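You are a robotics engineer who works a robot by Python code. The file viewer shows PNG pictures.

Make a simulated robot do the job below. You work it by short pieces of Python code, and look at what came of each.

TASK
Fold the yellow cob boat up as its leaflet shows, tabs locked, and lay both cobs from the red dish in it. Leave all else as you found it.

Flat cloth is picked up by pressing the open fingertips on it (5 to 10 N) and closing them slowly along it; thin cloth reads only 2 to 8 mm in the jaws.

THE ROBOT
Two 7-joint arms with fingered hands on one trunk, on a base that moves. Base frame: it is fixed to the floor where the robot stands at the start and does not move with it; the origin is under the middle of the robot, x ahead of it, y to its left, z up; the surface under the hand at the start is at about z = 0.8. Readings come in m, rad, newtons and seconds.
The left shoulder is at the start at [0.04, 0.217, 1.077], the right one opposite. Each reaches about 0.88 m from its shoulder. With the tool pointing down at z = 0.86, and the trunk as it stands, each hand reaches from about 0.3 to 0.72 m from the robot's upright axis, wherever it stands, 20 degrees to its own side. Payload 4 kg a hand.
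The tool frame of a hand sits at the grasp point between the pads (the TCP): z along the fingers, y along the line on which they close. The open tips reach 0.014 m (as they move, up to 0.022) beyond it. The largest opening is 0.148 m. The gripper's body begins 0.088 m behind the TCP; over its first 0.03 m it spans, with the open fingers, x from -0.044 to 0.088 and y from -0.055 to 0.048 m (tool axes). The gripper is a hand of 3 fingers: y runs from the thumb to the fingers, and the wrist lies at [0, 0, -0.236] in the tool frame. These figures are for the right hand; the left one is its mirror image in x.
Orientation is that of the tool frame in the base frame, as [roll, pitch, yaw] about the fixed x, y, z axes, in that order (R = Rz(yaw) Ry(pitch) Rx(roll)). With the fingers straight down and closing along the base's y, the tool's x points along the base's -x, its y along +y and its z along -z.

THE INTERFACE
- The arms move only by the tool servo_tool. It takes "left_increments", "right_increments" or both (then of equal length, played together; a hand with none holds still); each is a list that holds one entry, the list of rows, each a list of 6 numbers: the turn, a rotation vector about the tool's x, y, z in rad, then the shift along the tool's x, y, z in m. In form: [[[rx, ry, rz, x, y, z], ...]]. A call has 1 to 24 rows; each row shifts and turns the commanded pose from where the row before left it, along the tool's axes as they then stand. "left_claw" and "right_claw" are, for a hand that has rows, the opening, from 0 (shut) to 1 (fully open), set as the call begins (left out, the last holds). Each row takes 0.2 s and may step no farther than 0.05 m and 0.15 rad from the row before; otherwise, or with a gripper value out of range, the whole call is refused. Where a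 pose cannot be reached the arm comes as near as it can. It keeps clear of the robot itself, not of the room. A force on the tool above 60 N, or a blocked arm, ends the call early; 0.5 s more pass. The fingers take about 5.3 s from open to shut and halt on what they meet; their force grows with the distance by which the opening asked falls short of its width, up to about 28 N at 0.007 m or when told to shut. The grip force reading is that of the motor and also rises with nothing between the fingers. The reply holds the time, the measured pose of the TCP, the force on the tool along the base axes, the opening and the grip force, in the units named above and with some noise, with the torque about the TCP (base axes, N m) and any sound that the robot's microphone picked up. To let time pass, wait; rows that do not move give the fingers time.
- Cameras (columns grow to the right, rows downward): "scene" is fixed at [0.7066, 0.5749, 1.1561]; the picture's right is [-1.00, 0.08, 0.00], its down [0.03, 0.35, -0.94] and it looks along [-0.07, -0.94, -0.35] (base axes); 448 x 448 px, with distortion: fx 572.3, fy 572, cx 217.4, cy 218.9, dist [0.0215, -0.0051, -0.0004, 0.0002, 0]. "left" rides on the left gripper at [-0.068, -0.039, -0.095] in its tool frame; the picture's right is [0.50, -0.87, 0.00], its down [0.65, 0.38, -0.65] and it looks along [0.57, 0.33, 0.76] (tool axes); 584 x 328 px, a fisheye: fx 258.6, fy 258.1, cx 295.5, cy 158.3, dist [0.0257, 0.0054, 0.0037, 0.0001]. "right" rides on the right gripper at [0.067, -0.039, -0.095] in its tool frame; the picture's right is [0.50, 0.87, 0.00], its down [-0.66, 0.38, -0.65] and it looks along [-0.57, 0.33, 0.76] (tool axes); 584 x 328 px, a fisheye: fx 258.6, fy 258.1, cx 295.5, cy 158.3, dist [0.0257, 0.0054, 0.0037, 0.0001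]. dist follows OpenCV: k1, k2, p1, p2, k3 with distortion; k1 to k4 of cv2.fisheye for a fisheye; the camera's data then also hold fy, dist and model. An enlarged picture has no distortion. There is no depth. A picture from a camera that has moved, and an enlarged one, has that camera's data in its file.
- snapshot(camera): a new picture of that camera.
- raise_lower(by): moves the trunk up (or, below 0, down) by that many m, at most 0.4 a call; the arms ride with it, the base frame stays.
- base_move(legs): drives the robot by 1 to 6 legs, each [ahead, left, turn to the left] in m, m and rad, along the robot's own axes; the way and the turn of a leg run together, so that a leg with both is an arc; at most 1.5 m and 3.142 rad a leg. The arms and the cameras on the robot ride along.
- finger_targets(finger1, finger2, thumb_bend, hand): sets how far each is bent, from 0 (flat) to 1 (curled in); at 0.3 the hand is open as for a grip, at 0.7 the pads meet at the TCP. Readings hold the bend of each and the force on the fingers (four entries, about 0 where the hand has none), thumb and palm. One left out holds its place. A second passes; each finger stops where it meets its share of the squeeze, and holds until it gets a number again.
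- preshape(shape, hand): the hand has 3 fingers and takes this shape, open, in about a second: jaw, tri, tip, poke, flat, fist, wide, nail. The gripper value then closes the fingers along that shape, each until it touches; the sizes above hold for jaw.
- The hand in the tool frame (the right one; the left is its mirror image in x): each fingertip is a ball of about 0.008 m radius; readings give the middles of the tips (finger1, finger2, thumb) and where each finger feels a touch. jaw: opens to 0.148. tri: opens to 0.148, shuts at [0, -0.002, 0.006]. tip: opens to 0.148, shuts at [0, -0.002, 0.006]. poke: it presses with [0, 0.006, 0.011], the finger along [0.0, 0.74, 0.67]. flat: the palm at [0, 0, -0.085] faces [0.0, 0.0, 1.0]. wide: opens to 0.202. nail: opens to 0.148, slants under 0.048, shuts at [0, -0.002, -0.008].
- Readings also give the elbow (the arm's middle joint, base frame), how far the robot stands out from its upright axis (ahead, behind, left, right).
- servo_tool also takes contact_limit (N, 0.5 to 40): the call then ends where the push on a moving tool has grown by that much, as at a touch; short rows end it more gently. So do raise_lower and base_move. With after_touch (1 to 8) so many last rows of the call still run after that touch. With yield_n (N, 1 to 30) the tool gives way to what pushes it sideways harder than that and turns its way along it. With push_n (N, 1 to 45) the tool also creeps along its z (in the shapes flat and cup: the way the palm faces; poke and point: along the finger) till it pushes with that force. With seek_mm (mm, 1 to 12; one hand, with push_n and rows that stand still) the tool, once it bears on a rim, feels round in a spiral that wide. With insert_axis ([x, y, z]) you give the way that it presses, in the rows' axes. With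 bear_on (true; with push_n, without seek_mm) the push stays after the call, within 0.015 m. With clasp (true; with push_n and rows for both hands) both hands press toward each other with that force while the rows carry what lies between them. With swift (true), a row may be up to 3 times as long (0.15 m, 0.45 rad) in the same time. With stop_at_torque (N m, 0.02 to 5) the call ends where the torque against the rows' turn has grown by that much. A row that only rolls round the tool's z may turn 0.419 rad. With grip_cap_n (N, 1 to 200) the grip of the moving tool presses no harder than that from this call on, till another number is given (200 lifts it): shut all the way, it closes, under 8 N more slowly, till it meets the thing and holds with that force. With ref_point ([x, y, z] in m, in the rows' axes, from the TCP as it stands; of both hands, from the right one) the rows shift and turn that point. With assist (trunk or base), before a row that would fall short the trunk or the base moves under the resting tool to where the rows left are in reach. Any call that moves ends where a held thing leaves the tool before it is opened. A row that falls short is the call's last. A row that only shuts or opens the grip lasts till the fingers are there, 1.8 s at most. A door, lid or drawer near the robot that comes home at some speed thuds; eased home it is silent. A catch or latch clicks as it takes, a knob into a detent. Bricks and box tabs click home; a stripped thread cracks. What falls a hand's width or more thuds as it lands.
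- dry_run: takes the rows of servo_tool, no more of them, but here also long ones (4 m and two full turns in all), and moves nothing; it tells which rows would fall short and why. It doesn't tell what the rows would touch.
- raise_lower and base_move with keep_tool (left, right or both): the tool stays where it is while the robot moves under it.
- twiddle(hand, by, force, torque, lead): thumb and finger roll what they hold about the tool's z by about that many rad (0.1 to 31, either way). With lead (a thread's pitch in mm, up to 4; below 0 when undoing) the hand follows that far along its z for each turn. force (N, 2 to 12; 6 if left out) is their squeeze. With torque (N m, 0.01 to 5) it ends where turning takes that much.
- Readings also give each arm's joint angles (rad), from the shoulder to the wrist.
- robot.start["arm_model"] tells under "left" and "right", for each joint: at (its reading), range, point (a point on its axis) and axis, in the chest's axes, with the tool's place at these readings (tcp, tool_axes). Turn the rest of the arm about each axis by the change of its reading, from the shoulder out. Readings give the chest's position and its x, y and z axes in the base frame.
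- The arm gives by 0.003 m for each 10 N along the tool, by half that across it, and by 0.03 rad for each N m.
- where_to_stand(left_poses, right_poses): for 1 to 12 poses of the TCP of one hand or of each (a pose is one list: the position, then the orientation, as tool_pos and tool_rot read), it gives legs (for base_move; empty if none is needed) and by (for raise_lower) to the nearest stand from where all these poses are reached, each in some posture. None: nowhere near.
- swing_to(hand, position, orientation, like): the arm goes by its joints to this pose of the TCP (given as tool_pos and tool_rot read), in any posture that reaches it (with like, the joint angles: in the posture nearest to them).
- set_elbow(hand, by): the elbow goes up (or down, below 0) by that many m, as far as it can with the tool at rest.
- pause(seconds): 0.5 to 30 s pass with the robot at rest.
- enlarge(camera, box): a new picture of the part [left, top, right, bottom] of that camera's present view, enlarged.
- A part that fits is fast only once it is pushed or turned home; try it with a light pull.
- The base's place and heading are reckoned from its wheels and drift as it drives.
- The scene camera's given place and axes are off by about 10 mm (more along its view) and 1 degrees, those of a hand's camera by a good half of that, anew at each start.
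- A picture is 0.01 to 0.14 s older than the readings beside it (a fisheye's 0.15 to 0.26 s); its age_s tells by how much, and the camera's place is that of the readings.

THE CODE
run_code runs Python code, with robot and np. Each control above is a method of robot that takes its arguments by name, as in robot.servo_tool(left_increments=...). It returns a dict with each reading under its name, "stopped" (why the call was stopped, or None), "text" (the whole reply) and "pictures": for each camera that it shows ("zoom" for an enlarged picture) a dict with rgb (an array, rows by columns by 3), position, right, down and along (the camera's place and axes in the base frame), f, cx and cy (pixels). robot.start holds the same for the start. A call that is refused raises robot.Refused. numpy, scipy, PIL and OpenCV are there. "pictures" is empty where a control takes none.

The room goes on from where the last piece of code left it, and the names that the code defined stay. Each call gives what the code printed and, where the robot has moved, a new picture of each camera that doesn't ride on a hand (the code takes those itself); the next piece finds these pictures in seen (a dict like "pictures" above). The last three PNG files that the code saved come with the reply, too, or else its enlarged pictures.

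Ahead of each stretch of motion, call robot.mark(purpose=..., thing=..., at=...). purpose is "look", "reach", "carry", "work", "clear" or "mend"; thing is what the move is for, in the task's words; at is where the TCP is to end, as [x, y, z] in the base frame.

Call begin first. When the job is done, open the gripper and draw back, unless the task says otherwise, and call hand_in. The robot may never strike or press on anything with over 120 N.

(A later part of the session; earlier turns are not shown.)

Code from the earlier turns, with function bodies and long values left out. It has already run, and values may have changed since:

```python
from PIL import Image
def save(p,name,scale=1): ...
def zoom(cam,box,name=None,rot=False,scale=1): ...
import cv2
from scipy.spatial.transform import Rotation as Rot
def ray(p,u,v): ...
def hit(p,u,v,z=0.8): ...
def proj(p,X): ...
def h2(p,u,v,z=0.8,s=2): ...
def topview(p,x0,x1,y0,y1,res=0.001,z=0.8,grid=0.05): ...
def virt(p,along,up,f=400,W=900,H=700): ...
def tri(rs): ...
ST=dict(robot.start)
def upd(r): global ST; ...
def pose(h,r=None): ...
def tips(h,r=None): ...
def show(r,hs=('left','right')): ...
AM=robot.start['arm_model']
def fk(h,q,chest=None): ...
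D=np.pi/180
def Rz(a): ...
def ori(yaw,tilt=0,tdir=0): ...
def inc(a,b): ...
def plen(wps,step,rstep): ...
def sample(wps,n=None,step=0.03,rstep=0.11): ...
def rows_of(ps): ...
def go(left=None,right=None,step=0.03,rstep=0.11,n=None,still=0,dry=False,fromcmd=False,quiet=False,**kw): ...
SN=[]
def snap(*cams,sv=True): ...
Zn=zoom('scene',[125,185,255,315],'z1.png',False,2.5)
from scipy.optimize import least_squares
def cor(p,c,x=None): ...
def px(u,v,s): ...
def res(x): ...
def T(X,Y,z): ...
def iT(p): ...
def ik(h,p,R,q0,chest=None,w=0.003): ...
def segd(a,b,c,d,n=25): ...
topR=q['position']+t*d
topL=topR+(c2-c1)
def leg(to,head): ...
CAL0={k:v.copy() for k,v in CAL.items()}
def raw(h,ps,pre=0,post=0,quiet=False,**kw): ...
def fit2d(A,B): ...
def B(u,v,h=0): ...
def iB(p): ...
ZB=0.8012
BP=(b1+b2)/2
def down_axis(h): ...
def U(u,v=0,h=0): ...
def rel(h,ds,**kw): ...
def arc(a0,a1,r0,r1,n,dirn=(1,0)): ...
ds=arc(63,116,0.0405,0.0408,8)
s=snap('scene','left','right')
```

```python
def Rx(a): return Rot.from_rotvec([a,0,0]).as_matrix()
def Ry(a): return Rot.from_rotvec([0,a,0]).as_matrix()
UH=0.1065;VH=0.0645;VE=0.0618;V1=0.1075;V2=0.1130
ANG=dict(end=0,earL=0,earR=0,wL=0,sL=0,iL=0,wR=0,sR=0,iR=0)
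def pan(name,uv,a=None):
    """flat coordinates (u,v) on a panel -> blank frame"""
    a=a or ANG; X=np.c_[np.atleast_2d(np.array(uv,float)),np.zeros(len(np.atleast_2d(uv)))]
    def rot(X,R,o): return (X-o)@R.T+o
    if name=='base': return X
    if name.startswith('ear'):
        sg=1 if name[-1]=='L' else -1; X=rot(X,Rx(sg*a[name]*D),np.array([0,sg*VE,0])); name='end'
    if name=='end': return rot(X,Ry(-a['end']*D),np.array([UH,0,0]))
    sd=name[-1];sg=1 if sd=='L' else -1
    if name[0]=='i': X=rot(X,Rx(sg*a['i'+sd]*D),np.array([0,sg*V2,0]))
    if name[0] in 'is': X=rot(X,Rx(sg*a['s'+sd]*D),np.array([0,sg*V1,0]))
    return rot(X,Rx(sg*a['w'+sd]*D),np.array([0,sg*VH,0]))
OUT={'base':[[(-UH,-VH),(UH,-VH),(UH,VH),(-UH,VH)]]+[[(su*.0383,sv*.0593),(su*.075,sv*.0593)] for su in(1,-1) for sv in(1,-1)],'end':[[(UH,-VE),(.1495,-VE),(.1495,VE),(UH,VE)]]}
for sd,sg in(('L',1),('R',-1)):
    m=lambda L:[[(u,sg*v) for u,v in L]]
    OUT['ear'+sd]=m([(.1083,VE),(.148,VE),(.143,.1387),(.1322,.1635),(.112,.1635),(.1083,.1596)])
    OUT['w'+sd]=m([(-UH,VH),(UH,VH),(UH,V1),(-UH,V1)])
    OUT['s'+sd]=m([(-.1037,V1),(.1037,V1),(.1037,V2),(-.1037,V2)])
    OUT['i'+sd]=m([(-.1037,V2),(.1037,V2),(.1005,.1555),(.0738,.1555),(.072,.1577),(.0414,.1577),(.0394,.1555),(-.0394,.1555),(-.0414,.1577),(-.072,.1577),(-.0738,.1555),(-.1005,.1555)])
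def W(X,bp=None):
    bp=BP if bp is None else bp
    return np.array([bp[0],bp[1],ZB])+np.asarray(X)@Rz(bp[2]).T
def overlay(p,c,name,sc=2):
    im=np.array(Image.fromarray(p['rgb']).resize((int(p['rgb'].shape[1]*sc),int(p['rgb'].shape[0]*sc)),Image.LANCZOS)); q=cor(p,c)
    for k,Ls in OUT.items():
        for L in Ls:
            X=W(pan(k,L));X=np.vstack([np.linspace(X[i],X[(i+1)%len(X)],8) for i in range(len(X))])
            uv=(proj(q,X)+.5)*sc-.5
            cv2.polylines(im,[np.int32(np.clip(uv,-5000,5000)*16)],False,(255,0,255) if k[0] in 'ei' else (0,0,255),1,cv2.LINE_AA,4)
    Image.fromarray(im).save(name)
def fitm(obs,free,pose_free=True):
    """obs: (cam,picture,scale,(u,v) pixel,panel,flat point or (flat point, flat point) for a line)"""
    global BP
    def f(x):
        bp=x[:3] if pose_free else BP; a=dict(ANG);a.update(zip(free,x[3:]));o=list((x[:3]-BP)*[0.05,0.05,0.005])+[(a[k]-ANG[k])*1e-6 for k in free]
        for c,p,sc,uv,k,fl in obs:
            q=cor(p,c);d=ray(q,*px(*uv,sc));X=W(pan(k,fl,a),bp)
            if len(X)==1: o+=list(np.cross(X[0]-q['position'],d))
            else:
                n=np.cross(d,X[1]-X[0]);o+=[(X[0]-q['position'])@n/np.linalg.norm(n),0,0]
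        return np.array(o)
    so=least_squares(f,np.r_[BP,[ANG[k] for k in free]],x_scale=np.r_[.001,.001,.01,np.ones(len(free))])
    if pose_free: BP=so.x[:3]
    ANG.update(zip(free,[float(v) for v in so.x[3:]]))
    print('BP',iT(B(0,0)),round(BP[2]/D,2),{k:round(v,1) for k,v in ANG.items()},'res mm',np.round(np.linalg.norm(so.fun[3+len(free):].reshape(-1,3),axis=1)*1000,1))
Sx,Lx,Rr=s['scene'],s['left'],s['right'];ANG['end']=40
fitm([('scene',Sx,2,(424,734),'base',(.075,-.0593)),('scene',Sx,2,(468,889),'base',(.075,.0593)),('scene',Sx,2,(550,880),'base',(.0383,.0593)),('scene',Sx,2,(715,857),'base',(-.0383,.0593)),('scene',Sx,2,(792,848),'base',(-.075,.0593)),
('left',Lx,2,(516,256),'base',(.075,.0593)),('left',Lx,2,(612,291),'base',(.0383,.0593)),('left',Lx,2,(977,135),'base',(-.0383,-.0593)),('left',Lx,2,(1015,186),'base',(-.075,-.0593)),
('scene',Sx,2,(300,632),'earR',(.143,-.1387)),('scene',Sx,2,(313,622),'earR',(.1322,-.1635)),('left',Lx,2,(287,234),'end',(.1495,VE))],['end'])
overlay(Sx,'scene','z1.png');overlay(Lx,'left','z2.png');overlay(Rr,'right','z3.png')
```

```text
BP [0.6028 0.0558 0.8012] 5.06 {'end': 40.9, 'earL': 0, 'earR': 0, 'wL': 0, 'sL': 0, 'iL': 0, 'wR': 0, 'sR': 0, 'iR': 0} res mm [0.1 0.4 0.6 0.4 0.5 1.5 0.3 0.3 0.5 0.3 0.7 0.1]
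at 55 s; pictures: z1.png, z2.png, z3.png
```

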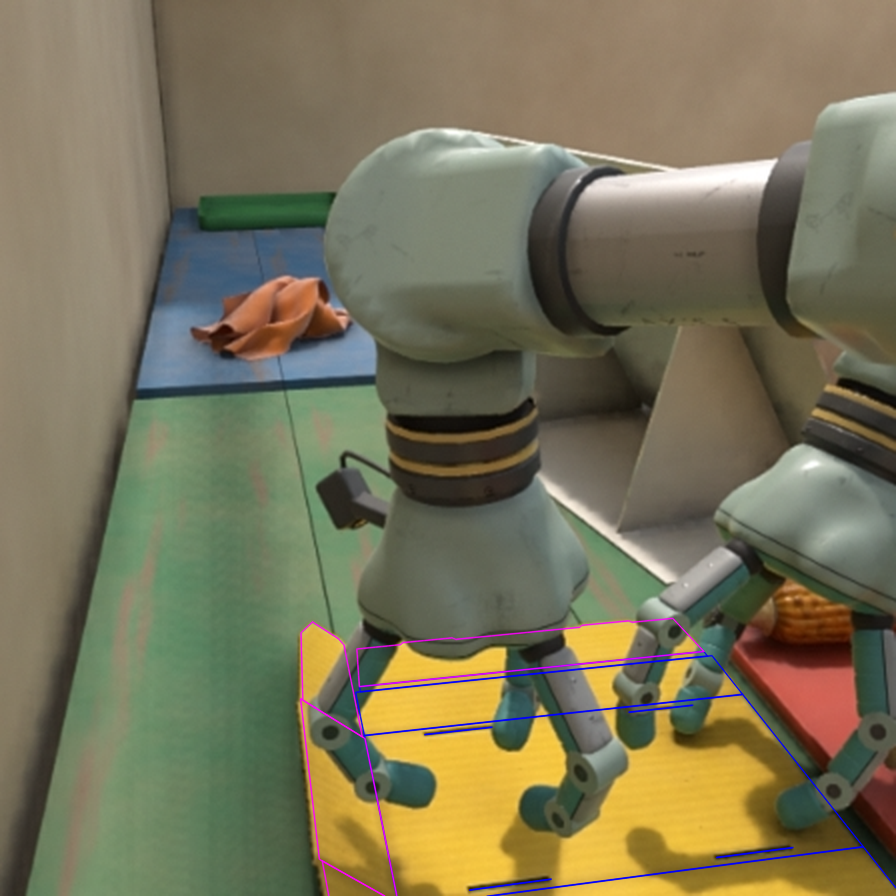

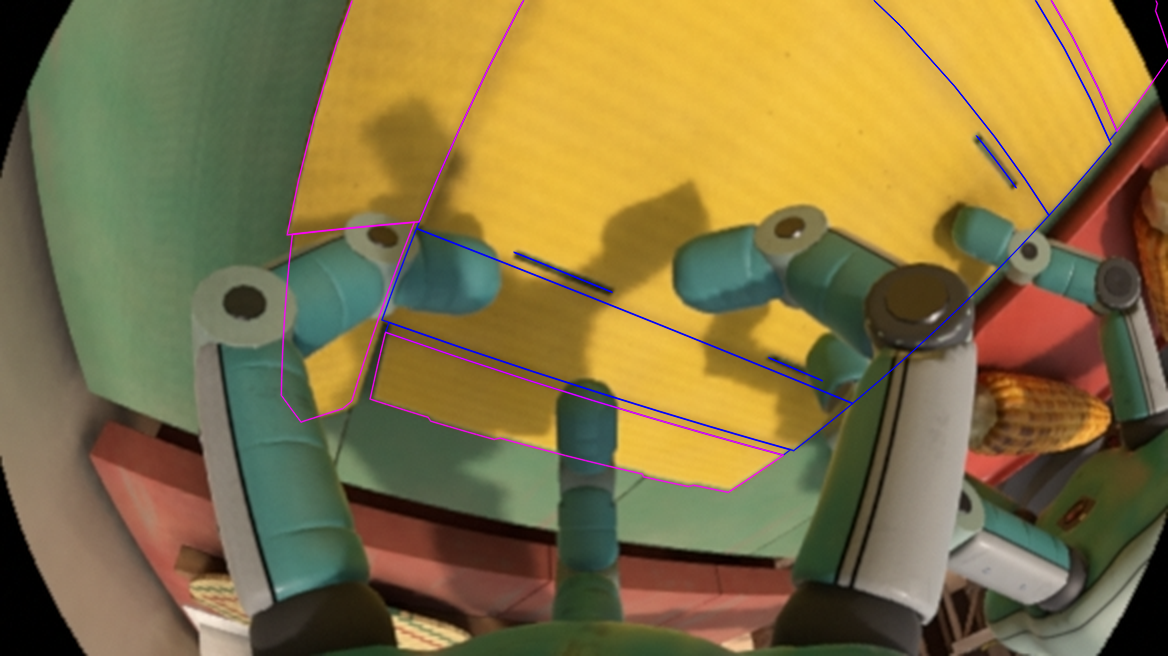

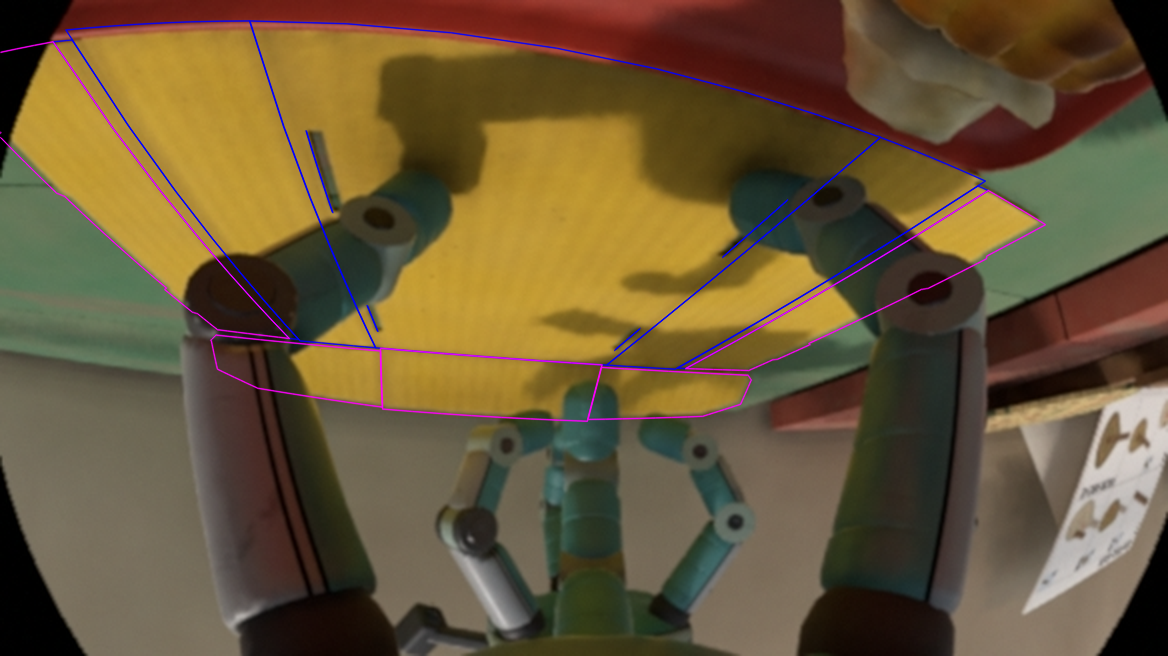

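```python
A=BP[2]/D; Rn=ori(A-30,4,A+180)
def tipoff(h,i): return np.array(ST[h+'_fingertips'][i])
def at(h,i,X,R,off=None): return (W(X)-R@(tipoff(h,i) if off is None else off),R)
def endc(a,v=0.03,r=0.0353): return np.array([UH+r*np.cos((a-15.6)*D),v,r*np.sin((a-15.6)*D)])
robot.mark(purpose='mend',thing='yellow cob boat',at=list(at('left',0,endc(125),Rn)[0]))
wp=[at('left',0,X,Rn) for X in[(0.135,0.036,0.046),(0.152,0.033,0.035),(0.152,0.031,0.020),(0.143,0.03,0.014)]]
go(left=wp,step=0.014,quiet=True);print(iB(tips('left')),ST['left_finger forces'])
robot.mark(purpose='work',thing='yellow cob boat',at=list(at('left',0,endc(125),Rn)[0]))
go(left=[at('left',0,endc(a),Rn) for a in np.linspace(45,125,9)],step=0.007,still=2,fromcmd=True)
print(iB(tips('left')))
s=snap('scene','left','right',sv=False);ANG['end']=125;overlay(s['scene'],'scene','z1.png');overlay(s['left'],'left','z2.png')
go(left=[at('left',0,endc(a),Rn) for a in np.linspace(115,90,3)],step=0.008,still=2,fromcmd=True)
s=snap('scene','left','right',sv=False);ANG['end']=90;overlay(s['scene'],'scene','z3.png')
```

```text
[[ 0.1434  0.028   0.0147]
 [ 0.0959  0.0548  0.0195]
 [ 0.0953 -0.0006  0.0196]] [0.0, 0.0, 0.0, 0.0, 0.1, 0.0]
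t 58.9 stopped: None
left pos [0.654, 0.1476, 0.8308] rot [-3.11, -0.061, 2.708] F [2.2, 0.5, 0.3] w 0.0478 gf 0.1 ff [1.8, 0.1, 0.0, 0.1, 0.0, 0.1] bend [0.62, 0.61, 0.49]
  tips(tool) [[-0.0271, 0.0163, -0.0074], [0.0276, 0.016, -0.0088], [0.0003, -0.0306, -0.0082]] elbow [0.4621, 0.3331, 1.1133] q [1.731, 0.771, -1.918, 1.187, -1.854, 1.73, -1.691]
  * left_mean force [1.73, 0.37, 0.44]
  * left_touch [[-0.0235, 0.0113, 0.0001], None, None]
  * right_mean force [-1.85, -0.58, 10.9]
  * right_still pressing with 12
  * right_touch [[0.0435, 0.0198, 0.0145], None, [0.0049, -0.0506, 0.0141]]
  * left joints allow a turn about the tool's z of [1.222, -5.061]
[[0.0941 0.0295 0.0348]
 [0.0467 0.0565 0.0396]
 [0.0472 0.0025 0.0388]]
snap 16
t 60.4 stopped: None
left pos [0.6762, 0.1497, 0.83] rot [-3.108, -0.063, 2.708] F [0.3, 0.5, -0.2] w 0.0479 gf 0.1 ff [0.5, 0.1, 0.0, 0.0, 0.1, 0.0] bend [0.61, 0.61, 0.49]
  tips(tool) [[-0.0279, 0.0161, -0.0088], [0.0276, 0.016, -0.0088], [-0.0007, -0.0317, -0.0085]] elbow [0.4646, 0.3156, 1.1092] q [1.714, 0.717, -1.927, 1.035, -1.833, 1.747, -1.799]
  * left_mean force [0.62, 0.24, 0.25]
  * left_touch [[-0.0226, 0.0118, -0.0077], None, None]
  * right_mean force [-1.76, -0.51, 11.89]
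  * right_still pressing with 12
  * right_touch [[0.0424, 0.0203, 0.0152], None, [0.005, -0.0497, 0.014]]
  * left joints allow a turn about the tool's z of [1.222, -4.887]
snap 17
at 60 s; pictures: scene, z1.png, z2.png, z3.png
```

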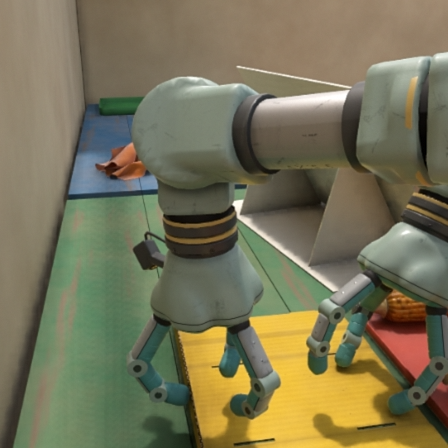

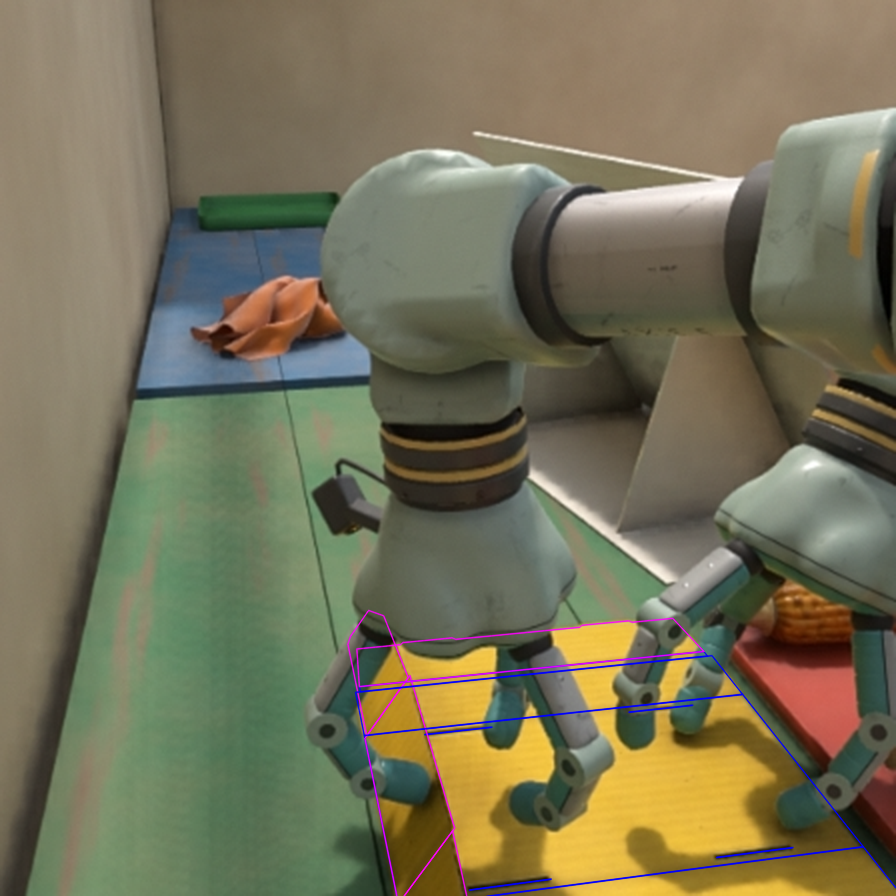

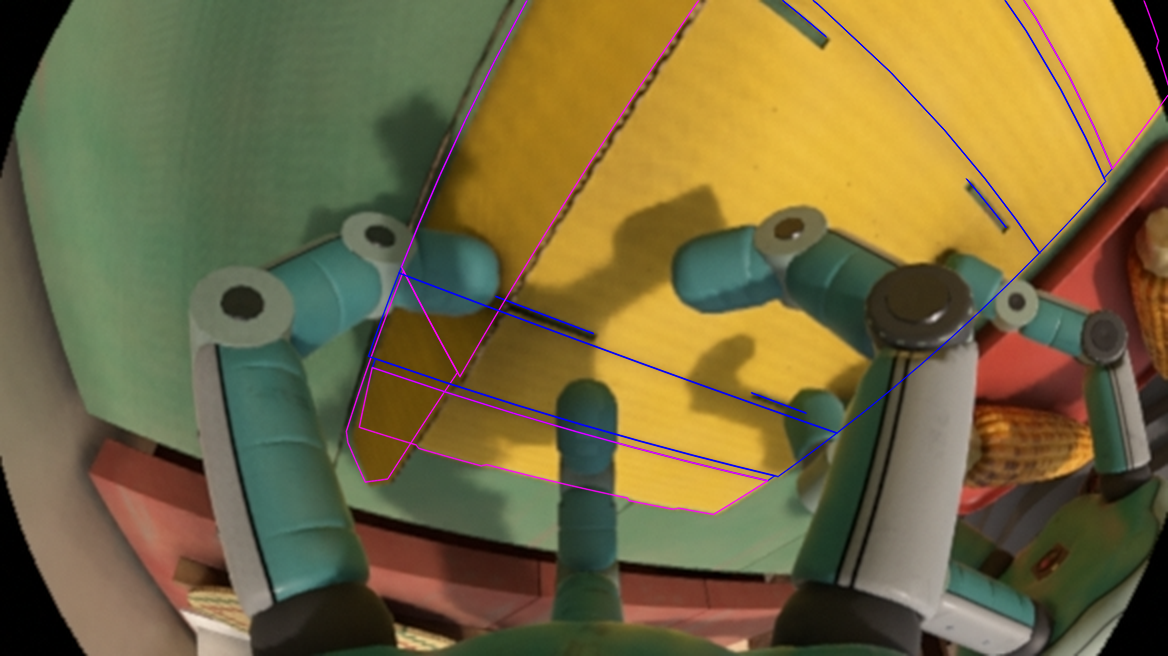

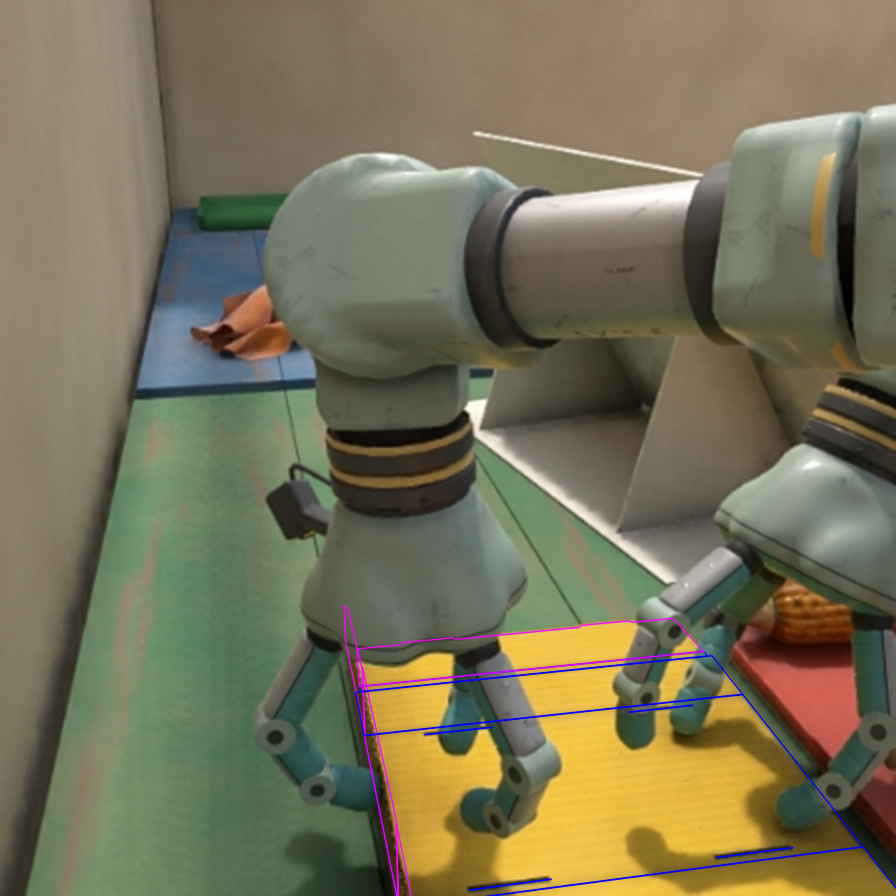

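```python
robot.mark(purpose='work',thing='yellow cob boat',at=list(at('left',0,endc(143),Rn)[0]))
go(left=[at('left',0,endc(a),Rn) for a in np.linspace(100,143,5)],step=0.007,still=2,fromcmd=True)
s=snap('scene','left','right',sv=False);ANG['end']=143;overlay(s['scene'],'scene','z1.png')
go(left=[at('left',0,endc(a),Rn) for a in np.linspace(130,75,5)],step=0.009,still=1,fromcmd=True)
s=snap('scene','left','right',sv=False);ANG['end']=90;overlay(s['scene'],'scene','z2.png');overlay(s['left'],'left','z3.png')
```

```text
t 62.2 stopped: None
left pos [0.6454, 0.1476, 0.8253] rot [-3.108, -0.06, 2.711] F [2.6, 0.7, 2.0] w 0.0482 gf 0.1 ff [3.4, 0.0, 0.0, 0.0, 0.0, 0.0] bend [0.61, 0.61, 0.49]
  tips(tool) [[-0.0279, 0.0177, -0.0092], [0.0276, 0.016, -0.0088], [0.0, -0.0305, -0.008]] elbow [0.4622, 0.3425, 1.1088] q [1.724, 0.796, -1.913, 1.248, -1.862, 1.712, -1.646]
  * left_mean force [2.57, 0.1, 1.54]
  * left_touch [[-0.0254, 0.0123, 0.0003], None, None]
  * right_mean force [-1.58, -0.26, 11.45]
  * right_still pressing with 12
  * right_touch [[0.0435, 0.0197, 0.0144], None, [0.0047, -0.051, 0.013]]
  * left joints allow a turn about the tool's z of [1.222, -5.061]
snap 18
t 63.7 stopped: None
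left pos [0.6848, 0.1486, 0.8284] rot [-3.11, -0.065, 2.711] F [0.5, 0.4, 0.3] w 0.0475 gf 0.1 ff [0.1, 0.1, 0.1, 0.0, 0.0, 0.0] bend [0.61, 0.61, 0.49]
  tips(tool) [[-0.0268, 0.0156, -0.0084], [0.0276, 0.016, -0.0088], [0.0001, -0.0325, -0.0083]] elbow [0.4697, 0.3077, 1.1038] q [1.703, 0.695, -1.929, 0.972, -1.824, 1.752, -1.84]
  * right_still pressing with 12
  * right_touch [[0.0429, 0.0206, 0.0151], None, [0.0049, -0.0515, 0.0141]]
  * left joints allow a turn about the tool's z of [1.047, -5.236]
snap 19
at 64 s; pictures: scene, z1.png, z2.png, z3.png
```

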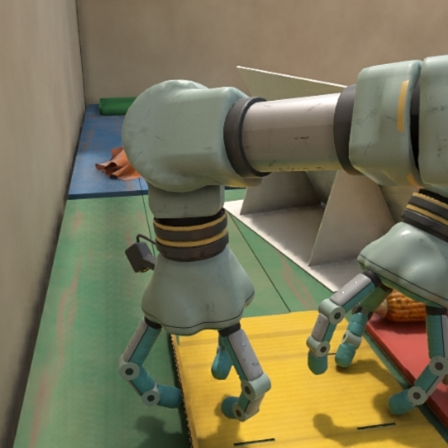

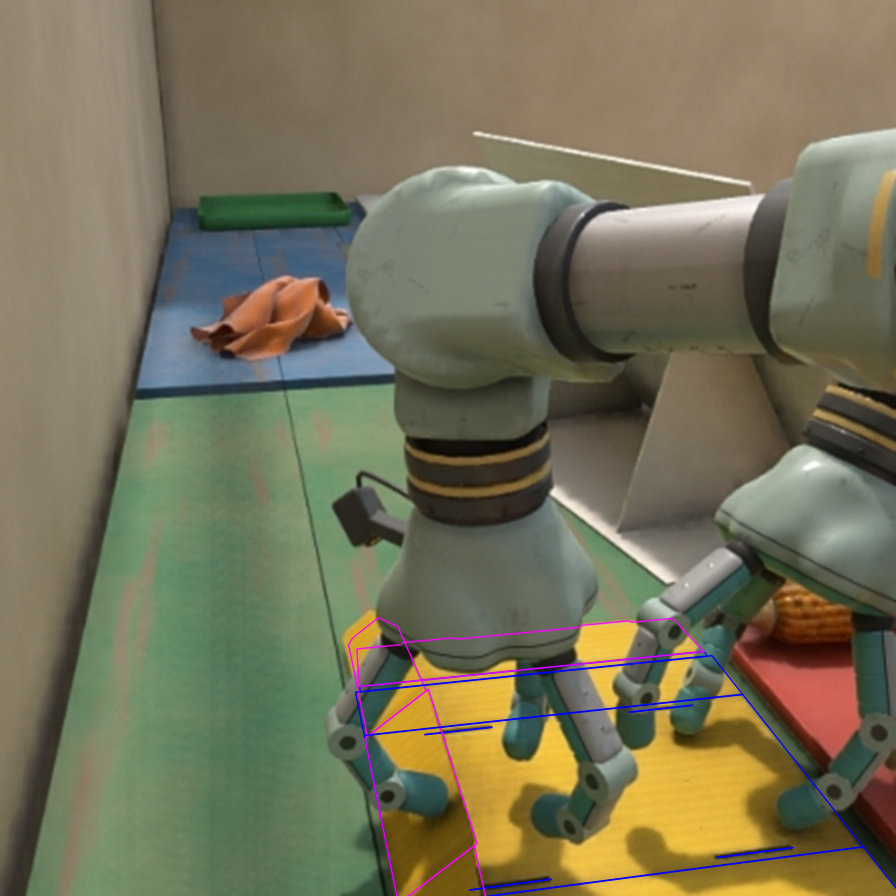

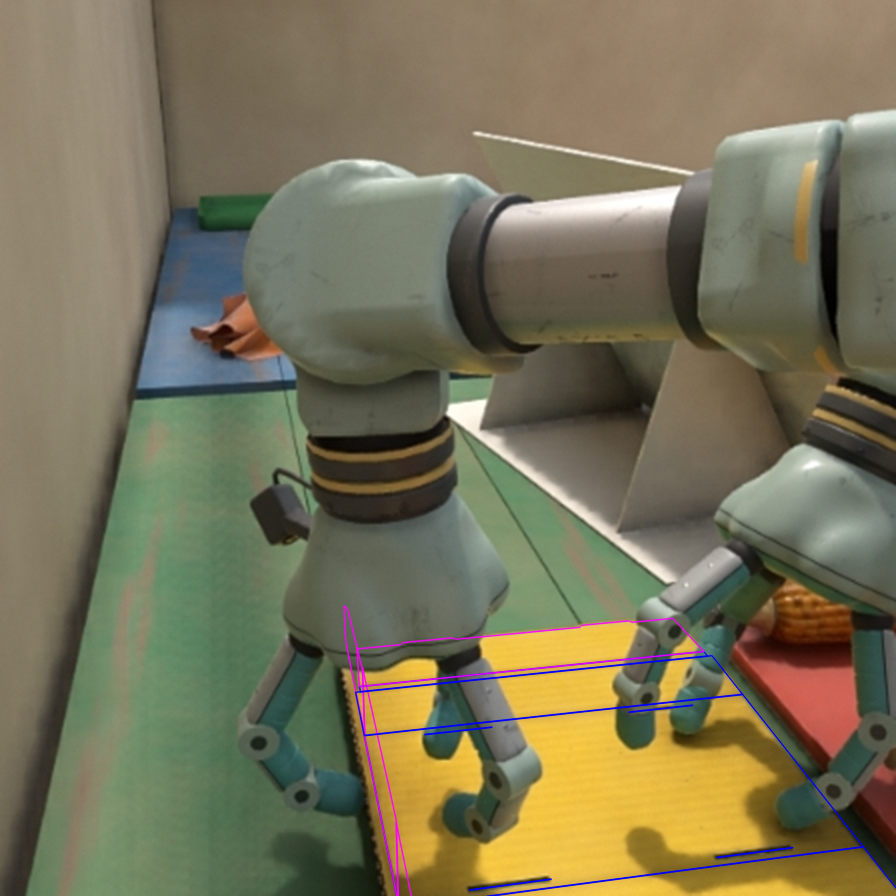

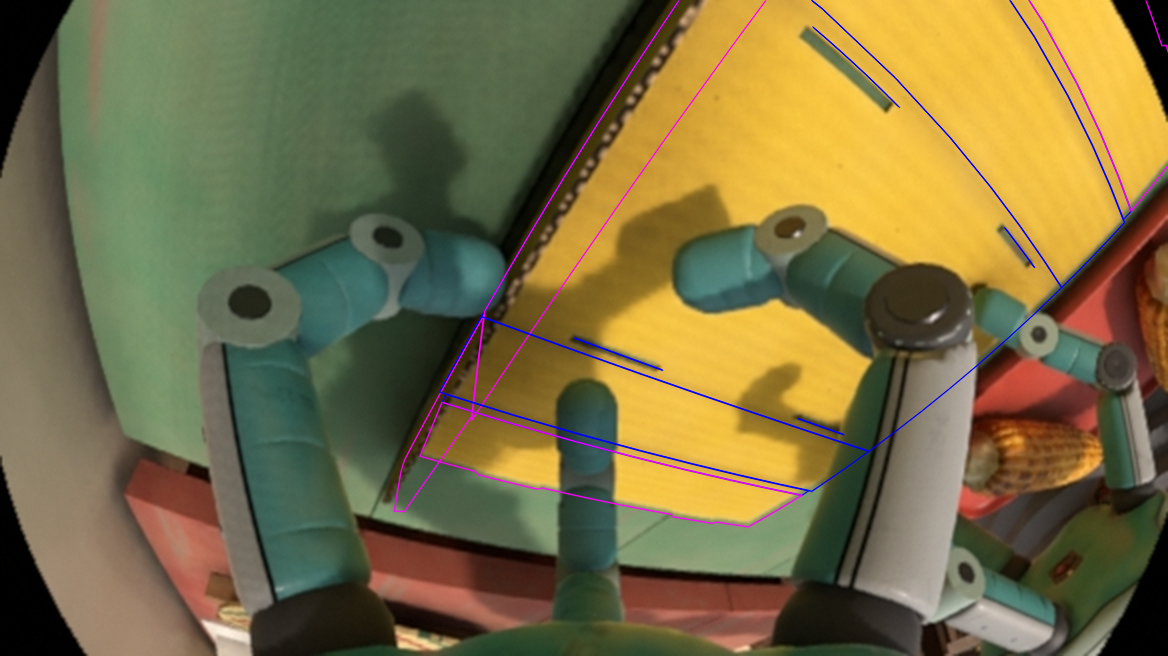

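```python
ANG['end']=140;overlay(SN[18]['left'],'left','z1.png')
ANG['end']=77
Zw=zoom('scene',[130,330,248,448],None);overlay(Zw,'scene','z2.png')
Zx=zoom('right',[150,140,400,250],'z3.png',True,2)
```

```text
at 64 s; pictures: z1.png, z2.png, z3.png
```

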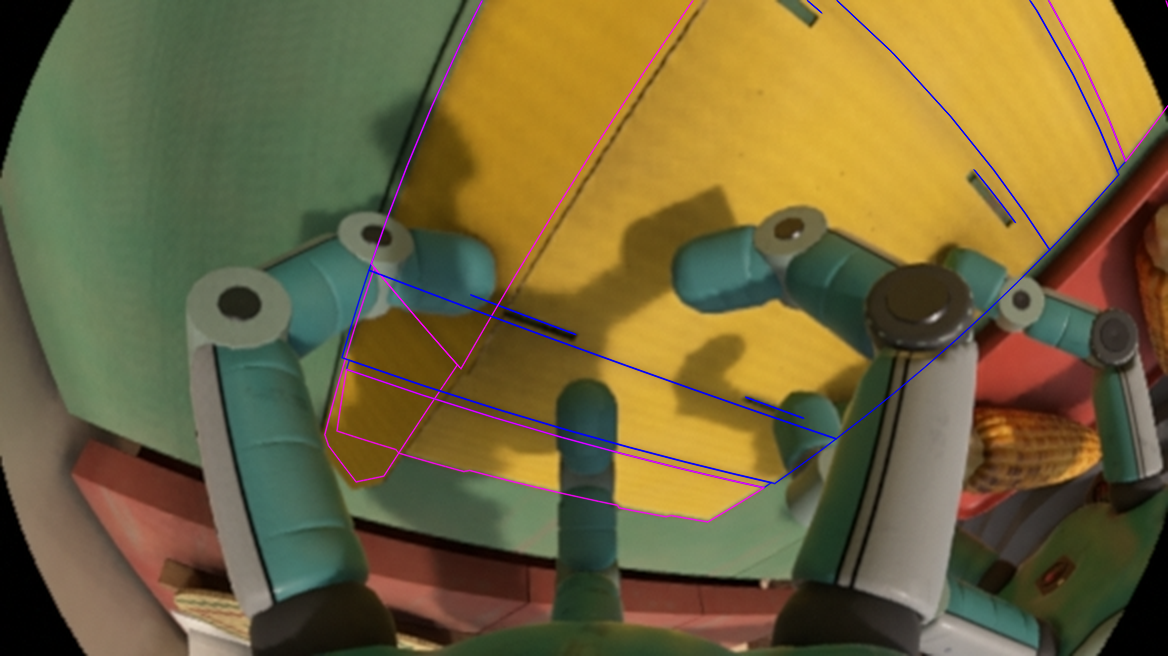

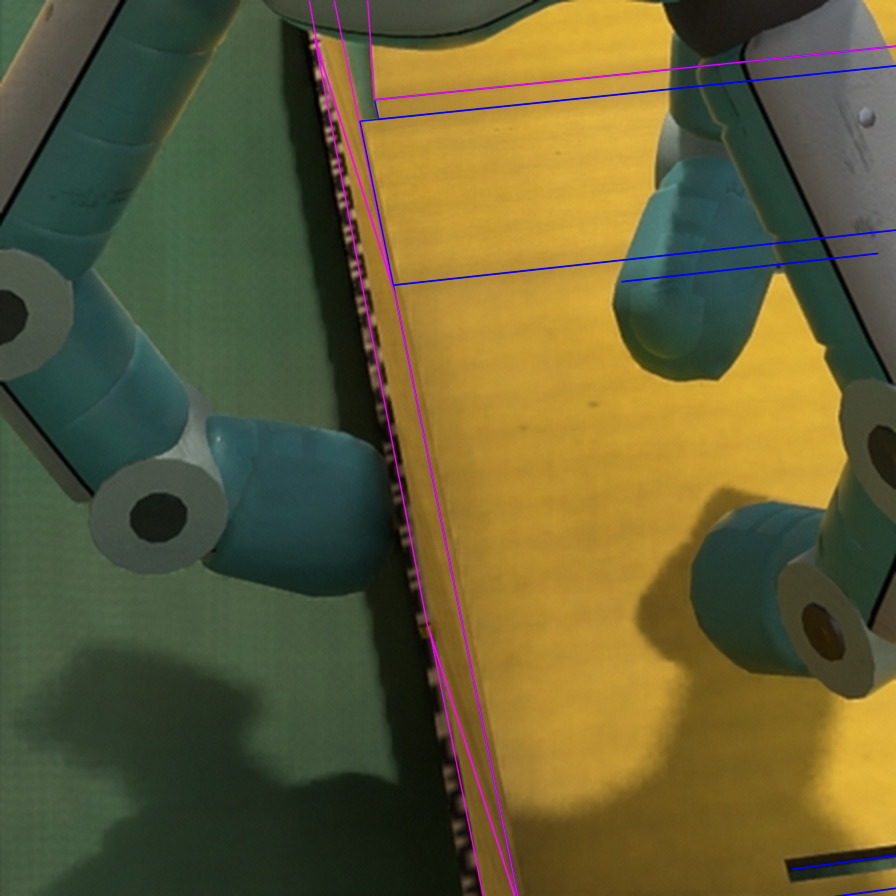

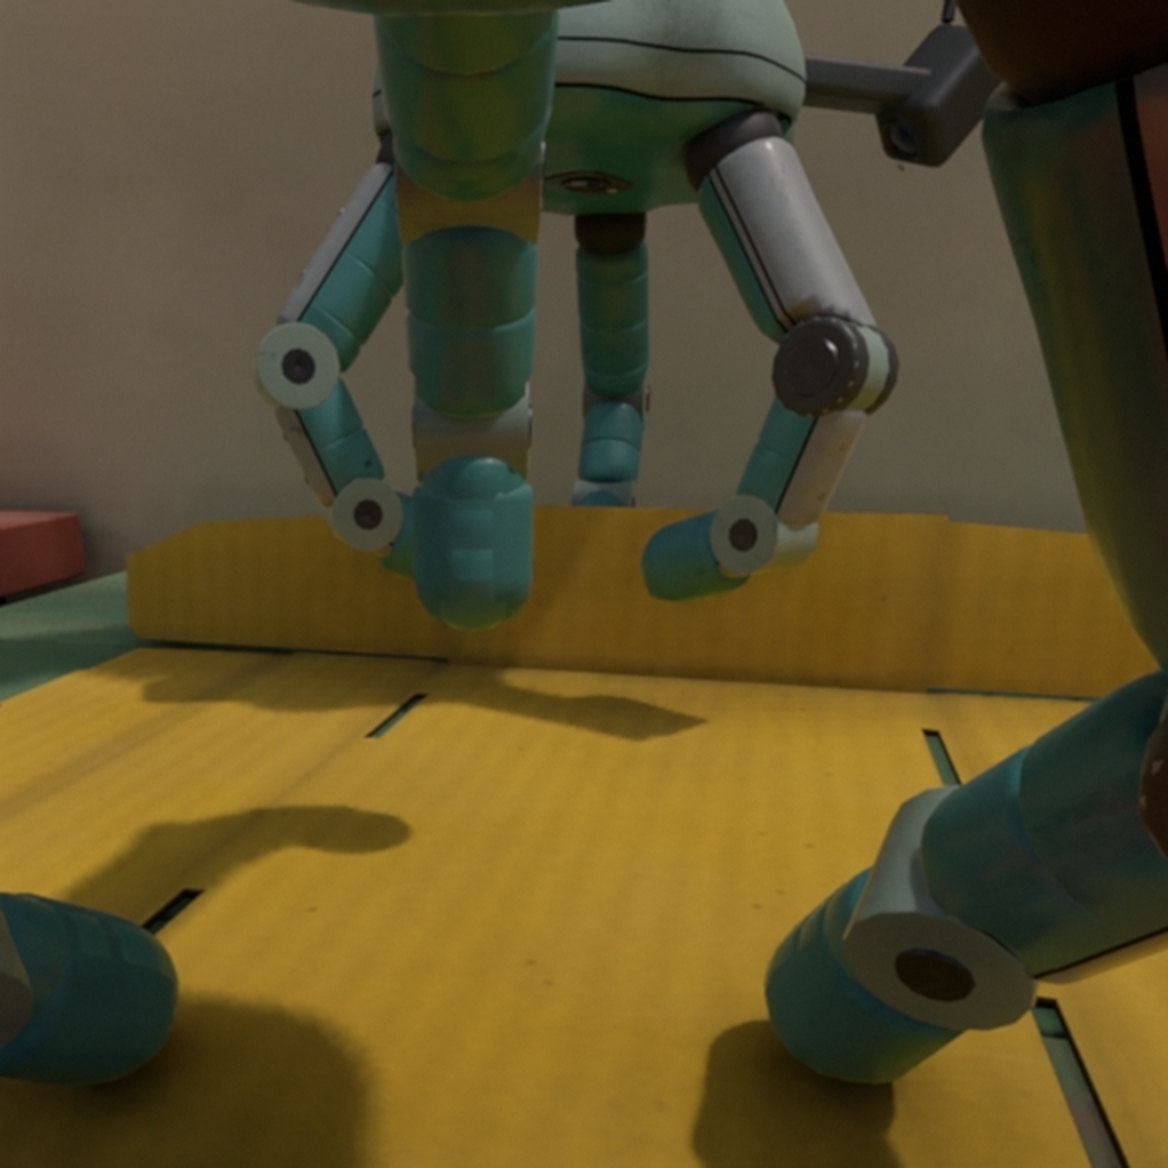

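```python
def fdir(h,i):
    d=[np.array([.866,.5,0]),np.array([-.866,.5,0]),np.array([0,-1.,0])][i].copy()
    if h=='left': d[0]*=-1
    return d
def joint_from(p,c,st,h,i,uv,sc,off):
    pp,R=pose(h,st);q=cor(p,c,CAL0[c]) if (c=='scene' and st['clock']<8) else cor(p,c)
    o=R.T@(q['position']-pp);d=R.T@ray(q,*px(*uv,sc));e=fdir(h,i);n=np.cross(e,[0,0,1.]);n*=np.sign(n@o)
    X=o+d*(off-o@n)/(d@n);return np.array([X@e,X[2]])
st2=SN[2]['left']['st']
print('nail scene',joint_from(Zn,'scene',st2,'left',0,(177,380),2.5,.0105),joint_from(Zn,'scene',st2,'left',0,(195,630),2.5,.0095),joint_from(Zn,'scene',st2,'left',0,(305,720),2.5,0),joint_from(Zn,'scene',st2,'left',0,(505,130),2.5,0))
for nm,k,h,c,i,a,b in [('nail .3',2,'left','left',0,(247,302),(386,238)),('nail .3',2,'left','left',2,(909,295),(784,229)),('.6',1,'left','left',0,(247,302),(337,204)),('.75',4,'left','left',0,(230,303),(306,195)),('1',0,'left','left',0,(240,302),(268,183)),('jaw .52',10,'right','right',0,(933,288),(829,197)),('jaw .52',10,'right','right',2,(241,290),(380,218))]:
    p=SN[k][c];t=np.array(p['st'][h+'_fingertips'][i])
    J=[joint_from(p,c,p['st'],h,i,a,2,.0105),joint_from(p,c,p['st'],h,i,b,2,.0095),np.array([t@fdir(h,i),t[2]])];print(nm,J,np.linalg.norm(np.diff(J,axis=0),axis=1))
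st=SN[15]['scene']['st'];p=SN[15]['scene']
print('jaw scene f2',joint_from(p,'scene',st,'right',1,(673,627),2,.0105),joint_from(p,'scene',st,'right',1,(645,697),2,.0095),joint_from(p,'scene',st,'right',1,(636,730),2,0))
print('nail scene f1',joint_from(p,'scene',st,'left',0,(331,732),2,.0105),joint_from(p,'scene',st,'left',0,(372,787),2,.0095),joint_from(p,'scene',st,'left',0,(415,785),2,0),joint_from(p,'scene',st,'left',0,(383,628),2,0))
```

```text
nail scene [ 0.0664 -0.0465] [ 0.0514 -0.0161] [ 0.031  -0.0059] [ 0.0385 -0.0882]
nail .3 [array([ 0.0645, -0.0486]), array([ 0.0502, -0.0189]), array([ 0.0295, -0.0085])] [0.033  0.0231]
nail .3 [array([ 0.0627, -0.0466]), array([ 0.0505, -0.0165]), array([ 0.0302, -0.0083])] [0.0324 0.0219]
.6 [array([ 0.063 , -0.0498]), array([ 0.0613, -0.0169]), array([0.0523, 0.0056])] [0.0329 0.0243]
.75 [array([ 0.065 , -0.0499]), array([ 0.0674, -0.0162]), array([0.0619, 0.0062])] [0.0339 0.023 ]
1 [array([ 0.0636, -0.0492]), array([ 0.0752, -0.0183]), array([0.0817, 0.0058])] [0.033 0.025]
jaw .52 [array([ 0.0638, -0.0443]), array([ 0.0588, -0.011 ]), array([0.0469, 0.0063])] [0.0337 0.0211]
jaw .52 [array([ 0.0651, -0.046 ]), array([ 0.0525, -0.0148]), array([0.0465, 0.0058])] [0.0336 0.0215]
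jaw scene f2 [ 0.0684 -0.0469] [ 0.0627 -0.0124] [0.0482 0.0067]
nail scene f1 [ 0.0653 -0.0495] [ 0.0513 -0.0189] [ 0.0324 -0.0089] [ 0.0389 -0.0875]
at 64 s; pictures: none, as the robot has not moved
```

```python
from scipy.optimize import brentq
MCP=np.array([0.036,-0.091]);LK=[0.052,0.033,0.022]
def chain(r,z):
    def ch(b):
        a=-np.cumsum([0,b,np.interp(b,[0,12,45,57,90],[0,5,18,42,70])])*D
        return np.cumsum(np.c_[np.sin(a),np.cos(a)]*np.array(LK)[:,None],0)
    d=np.array([r,z])-MCP;L=min(np.linalg.norm(d),0.1064)
    c=ch(brentq(lambda b:np.linalg.norm(ch(b)[-1])-L,0,90))
    t=np.arctan2(d[1],d[0])-np.arctan2(c[-1,1],c[-1,0]);return np.vstack([MCP,MCP+c@Rz(t)[:2,:2].T])
def fingers(h,ps=None,rz=None,n=6):
    p,R=ps or pose(h);out=[]
    for i in range(3):
        e=fdir(h,i);t=tipoff(h,i);c=chain(*(rz or (t@e,t[2])))
        J=c[:,:1]*e+c[:,1:]*np.array([0,0,1.]);J=np.vstack([np.linspace(J[k],J[k+1],n,endpoint=False) for k in range(3)]+[J[3:]])
        out.append(iB(p+J@R.T))
    return np.array(out)
RAD=np.interp(np.arange(19),[0,6,12,18],[0.011,0.0105,0.009,0.008])
def pdist(name,X,a=None):
    L=np.array(OUT[name][0]);o,e1,e2=pan(name,[L[0],L[0]+[1,0],L[0]+[0,1]],a);e1=e1-o;e2=e2-o;n=np.cross(e1,e2)
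    d=X-o;uv=np.c_[d@e1,d@e2]+L[0];z=d@n+0.00075
    ex=np.array([max(0,-cv2.pointPolygonTest(np.float32(L*1000),(float(u*1000),float(v*1000)),True))/1000 for u,v in uv])
    return np.hypot(ex,z)-0.00075
def clr(F,names,a=None): return {k:[round(float(1000*np.min(pdist(k,f,a)-RAD)),1) for f in F] for k in names}
print(chain(.031,-.0085),chain(.047,.006),chain(.008,.006))
print('holder',fingers('right')[:,[6,12,18]],clr(fingers('right'),['wL','iL','wR','iR'],dict(ANG,wL=90,wR=90)))
def dip(i): c=chain(.031,-.0085)[2];return c[0]*fdir('left',i)+[0,0,c[1]]
def earc(th,sg,lev=0.045,off=0.0105,h=0.031):
    return np.array([0.114-lev*np.sin(th*D)+off*np.cos(th*D),sg*(VE+lev*np.cos(th*D)+off*np.sin(th*D)),h+0.004*np.sin(th*D)])
ReL=ori(A-30,4,A);ReR=ori(A-30,22,A-30)
for nm,i,sg,R in(('earL',2,1,ReL),('earR',1,-1,ReR)):
    th=0
    for t in(-8,10,40,70,100,120):
        ps=at('left',i,earc(t,sg),R,dip(i));F=fingers('left',ps)
        th=max(0,t+25)
        while th>0 and min(clr(F,[nm],dict(ANG,**{nm:th}))[nm])>0: th-=1
        print(nm,t,th,clr(F,[nm,'end'],dict(ANG,**{nm:th})),round(np.min(np.linalg.norm(F.reshape(-1,1,3)-fingers('right').reshape(1,-1,3),axis=-1)),3))
p0,Rc=pose('left')
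wpR=[(p0+U(0.004,0,0.026),Rc),at('left',1,earc(-10,-1)+[0.002,0.02,0.028],ReR,dip(1)),at('left',1,earc(-10,-1),ReR,dip(1))]
go(left=wpR+[at('left',1,earc(t,-1),ReR,dip(1)) for t in(30,60,90,120)],dry=True,n=22)
```

```text
[[ 0.036  -0.091 ]
 [ 0.0645 -0.0475]
 [ 0.0511 -0.0174]
 [ 0.031  -0.0085]] [[ 0.036  -0.091 ]
 [ 0.0625 -0.0462]
 [ 0.0567 -0.0137]
 [ 0.047   0.006 ]] [[ 0.036  -0.091 ]
 [ 0.0389 -0.0391]
 [ 0.0228 -0.0103]
 [ 0.008   0.006 ]]
holder [[[-0.117   0.0494  0.0523]
  [-0.0978  0.0497  0.0255]
  [-0.082   0.0455  0.0107]]

 [[-0.0247  0.0194  0.0992]
  [-0.014   0.0223  0.0681]
  [-0.0129  0.0226  0.0462]]

 [[-0.0881 -0.0535  0.0522]
  [-0.0715 -0.0441  0.0253]
  [-0.0602 -0.0327  0.0102]]] {'wL': [5.2, 34.0, 89.2], 'iL': [7.2, 33.2, 89.1], 'wR': [94.7, 79.2, 3.1], 'iR': [81.0, 67.3, 0.5]}
earL -8 0 {'earL': [64.6, 21.8, 1.2], 'end': [104.9, 109.5, 25.0]} 0.152
earL 10 19 {'earL': [76.2, 41.7, -0.1], 'end': [99.0, 110.1, 28.6]} 0.141
earL 40 52 {'earL': [80.1, 74.2, -0.6], 'end': [83.8, 104.8, 35.0]} 0.119
earL 70 81 {'earL': [62.5, 82.3, -0.2], 'end': [63.0, 92.2, 36.7]} 0.096
earL 100 106 {'earL': [38.7, 71.4, -0.4], 'end': [39.2, 73.3, 30.6]} 0.078
earL 120 122 {'earL': [24.4, 57.1, -0.8], 'end': [24.5, 58.2, 24.1]} 0.076
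earR -8 9 {'earR': [74.5, 0.0, 35.9], 'end': [101.9, 17.4, 109.2]} 0.168
earR 10 34 {'earR': [87.0, 0.0, 64.2], 'end': [96.4, 24.6, 110.3]} 0.16
earR 40 65 {'earR': [81.4, -0.7, 87.4], 'end': [82.0, 34.9, 105.8]} 0.141
earR 70 90 {'earR': [61.8, -0.0, 88.3], 'end': [62.1, 36.7, 94.0]} 0.117
earR 100 110 {'earR': [38.8, -0.7, 74.1], 'end': [38.9, 31.5, 75.8]} 0.095
earR 120 124 {'earR': [24.4, -0.1, 59.8], 'end': [24.1, 24.4, 60.9]} 0.086
every row is in reach
left fingertips at the last pose, as now bent (base frame): [[0.725, 0.034, 0.852], [0.68, 0.056, 0.831], [0.682, 0.002, 0.842]]
at 64 s; pictures: scene
```

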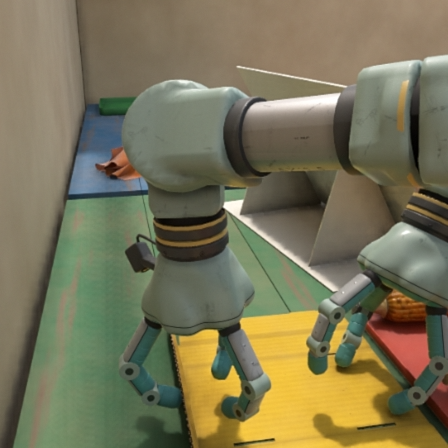

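```python
def armpts(h,q,chest=None):
    p,R,J=fk(h,q,chest)
    Pn=np.vstack([np.linspace(J[1],J[3],10),np.linspace(J[3],J[4],4),np.linspace(J[4],J[5],8),np.linspace(J[5],p-R[:,2]*0.105,6)])
    r=np.r_[np.full(10,.052),np.linspace(.055,.04,4),[.035,.032,.032,.032,.04,.05,.055,.055],[.055,.045,.038,.036,.04,.05]]
    return Pn,r
def armclr(ql,qr,chest=None):
    a,ra=armpts('left',ql,chest);b,rb=armpts('right',qr,chest)
    st=np.linspace(topL,topR,30)
    return round(float(np.min(np.linalg.norm(a[:,None]-b[None],axis=-1)-ra[:,None]-rb[None])),3),round(float(np.min(np.linalg.norm(a[:,None]-st[None],axis=-1)-ra[:,None])),3)
def iksw(h,p,R,q0,q3,chest=None):
    rg=np.array(AM[h]['range']); q0=np.array(q0,float);q0[2]=q3;q0=np.clip(q0,rg[:,0]+1e-3,rg[:,1]-1e-3)
    def f(q):
        a,Ra,_=fk(h,q,chest); return np.r_[a+np.array([0.005,-0.002,-0.002])-p,0.3*Rot.from_matrix(Ra@R.T).as_rotvec(),0.05*(q[2]-q3)]
    s=least_squares(f,q0,bounds=(rg[:,0],rg[:,1])); return s.x,np.linalg.norm(s.fun[:6])
qL=np.array(ST['left_joint angles']);qR=np.array(ST['right_joint angles'])
print('now',armclr(qL,qR),iT(fk('right',qR)[2][[1,3,5]]))
tests={'earR start':at('left',1,earc(-20,-1),ReR,dip(1)),'earR end':at('left',1,earc(70,-1),ReR,dip(1)),
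 'R nail u=0':(B(0,-0.15,0),ori(A-60,4,A+90)),'R nail u=.04':(B(0.04,-0.15,0),ori(A-60,4,A+90)),'R roll u=.05':(B(0.05,-0.06,0.03),ori(A-60,10,A+90))}
for k,(p,R) in tests.items():
    print(k)
    for q3 in(-1.9,-2.2,-2.55):
        q,e=iksw('left',p,R,qL,q3);print('  ',q,round(e,4),iT(fk('left',q)[2][3]),armclr(q,qR))
    r=go(left=[(p+[0,0,0.03],R),(p,R)],dry=True)
```

```text
now (0.107, 0.298) [[-0.1005 -0.1223  1.0777]
 [ 0.2583 -0.1791  1.0288]
 [ 0.4316  0.0399  1.0363]]
earR start
   [ 1.6236  0.3642 -1.9     0.6727 -1.7739  1.243  -1.557 ] 0.0 [0.4838 0.1424 1.0856] (0.015, 0.202)
   [ 1.7006  0.3265 -2.2     0.6728 -1.4492  1.1186 -1.5515] 0.0 [0.4802 0.1337 1.1049] (0.016, 0.201)
   [ 1.7716  0.2558 -2.55    0.6728 -1.0329  0.993  -1.6063] 0.0 [0.4726 0.1174 1.1236] (0.014, 0.197)
every row is in reach
left fingertips at the last pose, as now bent (base frame): [[0.799, -0.012, 0.847], [0.753, 0.009, 0.827], [0.756, -0.045, 0.837]]
earR end
   [ 1.6966  0.5545 -1.9     1.2152 -1.9908  1.261  -1.1714] 0.0 [0.4954 0.2116 1.1077] (0.072, 0.16)
   [ 1.832   0.4935 -2.2     1.2152 -1.7145  1.0535 -1.1115] 0.0 [0.4885 0.1966 1.1455] (0.073, 0.16)
   [ 1.9604  0.3722 -2.55    1.2153 -1.3161  0.806  -1.1288] 0.0 [0.473  0.1658 1.1851] (0.073, 0.16)
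every row is in reach
left fingertips at the last pose, as now bent (base frame): [[0.734, -0.004, 0.852], [0.689, 0.018, 0.832], [0.691, -0.037, 0.842]]
R nail u=0
   [ 1.6492  0.3585 -1.9     1.0786 -1.8973  1.6917 -1.8861] 0.0 [0.483  0.1406 1.0946] (0.011, 0.102)
   [ 1.7706  0.2988 -2.2     1.0786 -1.5628  1.4847 -1.8554] 0.0 [0.4746 0.1256 1.1301] (0.018, 0.1)
   [ 1.8847  0.1835 -2.55    1.0787 -1.1406  1.2723 -1.9082] 0.0 [0.4559 0.0972 1.1649] (0.027, 0.097)
every row is in reach
left fingertips at the last pose, as now bent (base frame): [[0.634, -0.048, 0.806], [0.603, -0.004, 0.809], [0.579, -0.053, 0.806]]
R nail u=.04
   [ 1.617   0.2836 -1.9     0.7973 -1.8832  1.7313 -2.1041] 0.0 [0.4746 0.1144 1.0836] (-0.012, 0.133)
   [ 1.7076  0.2381 -2.2     0.7974 -1.5438  1.5732 -2.083 ] 0.0 [0.4688 0.1034 1.1084] (-0.007, 0.132)
   [ 1.7915  0.1525 -2.55    0.7974 -1.1348  1.4185 -2.1239] 0.0 [0.4566 0.0833 1.1321] (-0.002, 0.128)
every row is in reach
left fingertips at the last pose, as now bent (base frame): [[0.674, -0.045, 0.806], [0.643, -0.001, 0.809], [0.619, -0.05, 0.806]]
R roll u=.05
   [ 1.6906  0.4826 -1.9     1.036  -2.0219  1.8792 -2.137 ] 0.0 [0.4922 0.1855 1.1072] (0.059, 0.172)
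   [ 1.8073  0.4281 -2.2     1.0361 -1.6975  1.6787 -2.0856] 0.0 [0.4856 0.1723 1.1396] (0.062, 0.172)
   [ 1.9167  0.3223 -2.55    1.0361 -1.3022  1.4671 -2.1011] 0.0 [0.4717 0.1459 1.1725] (0.063, 0.17)
every row is in reach
left fingertips at the last pose, as now bent (base frame): [[0.676, 0.045, 0.834], [0.645, 0.089, 0.842], [0.621, 0.04, 0.834]]
at 64 s; pictures: scene
```

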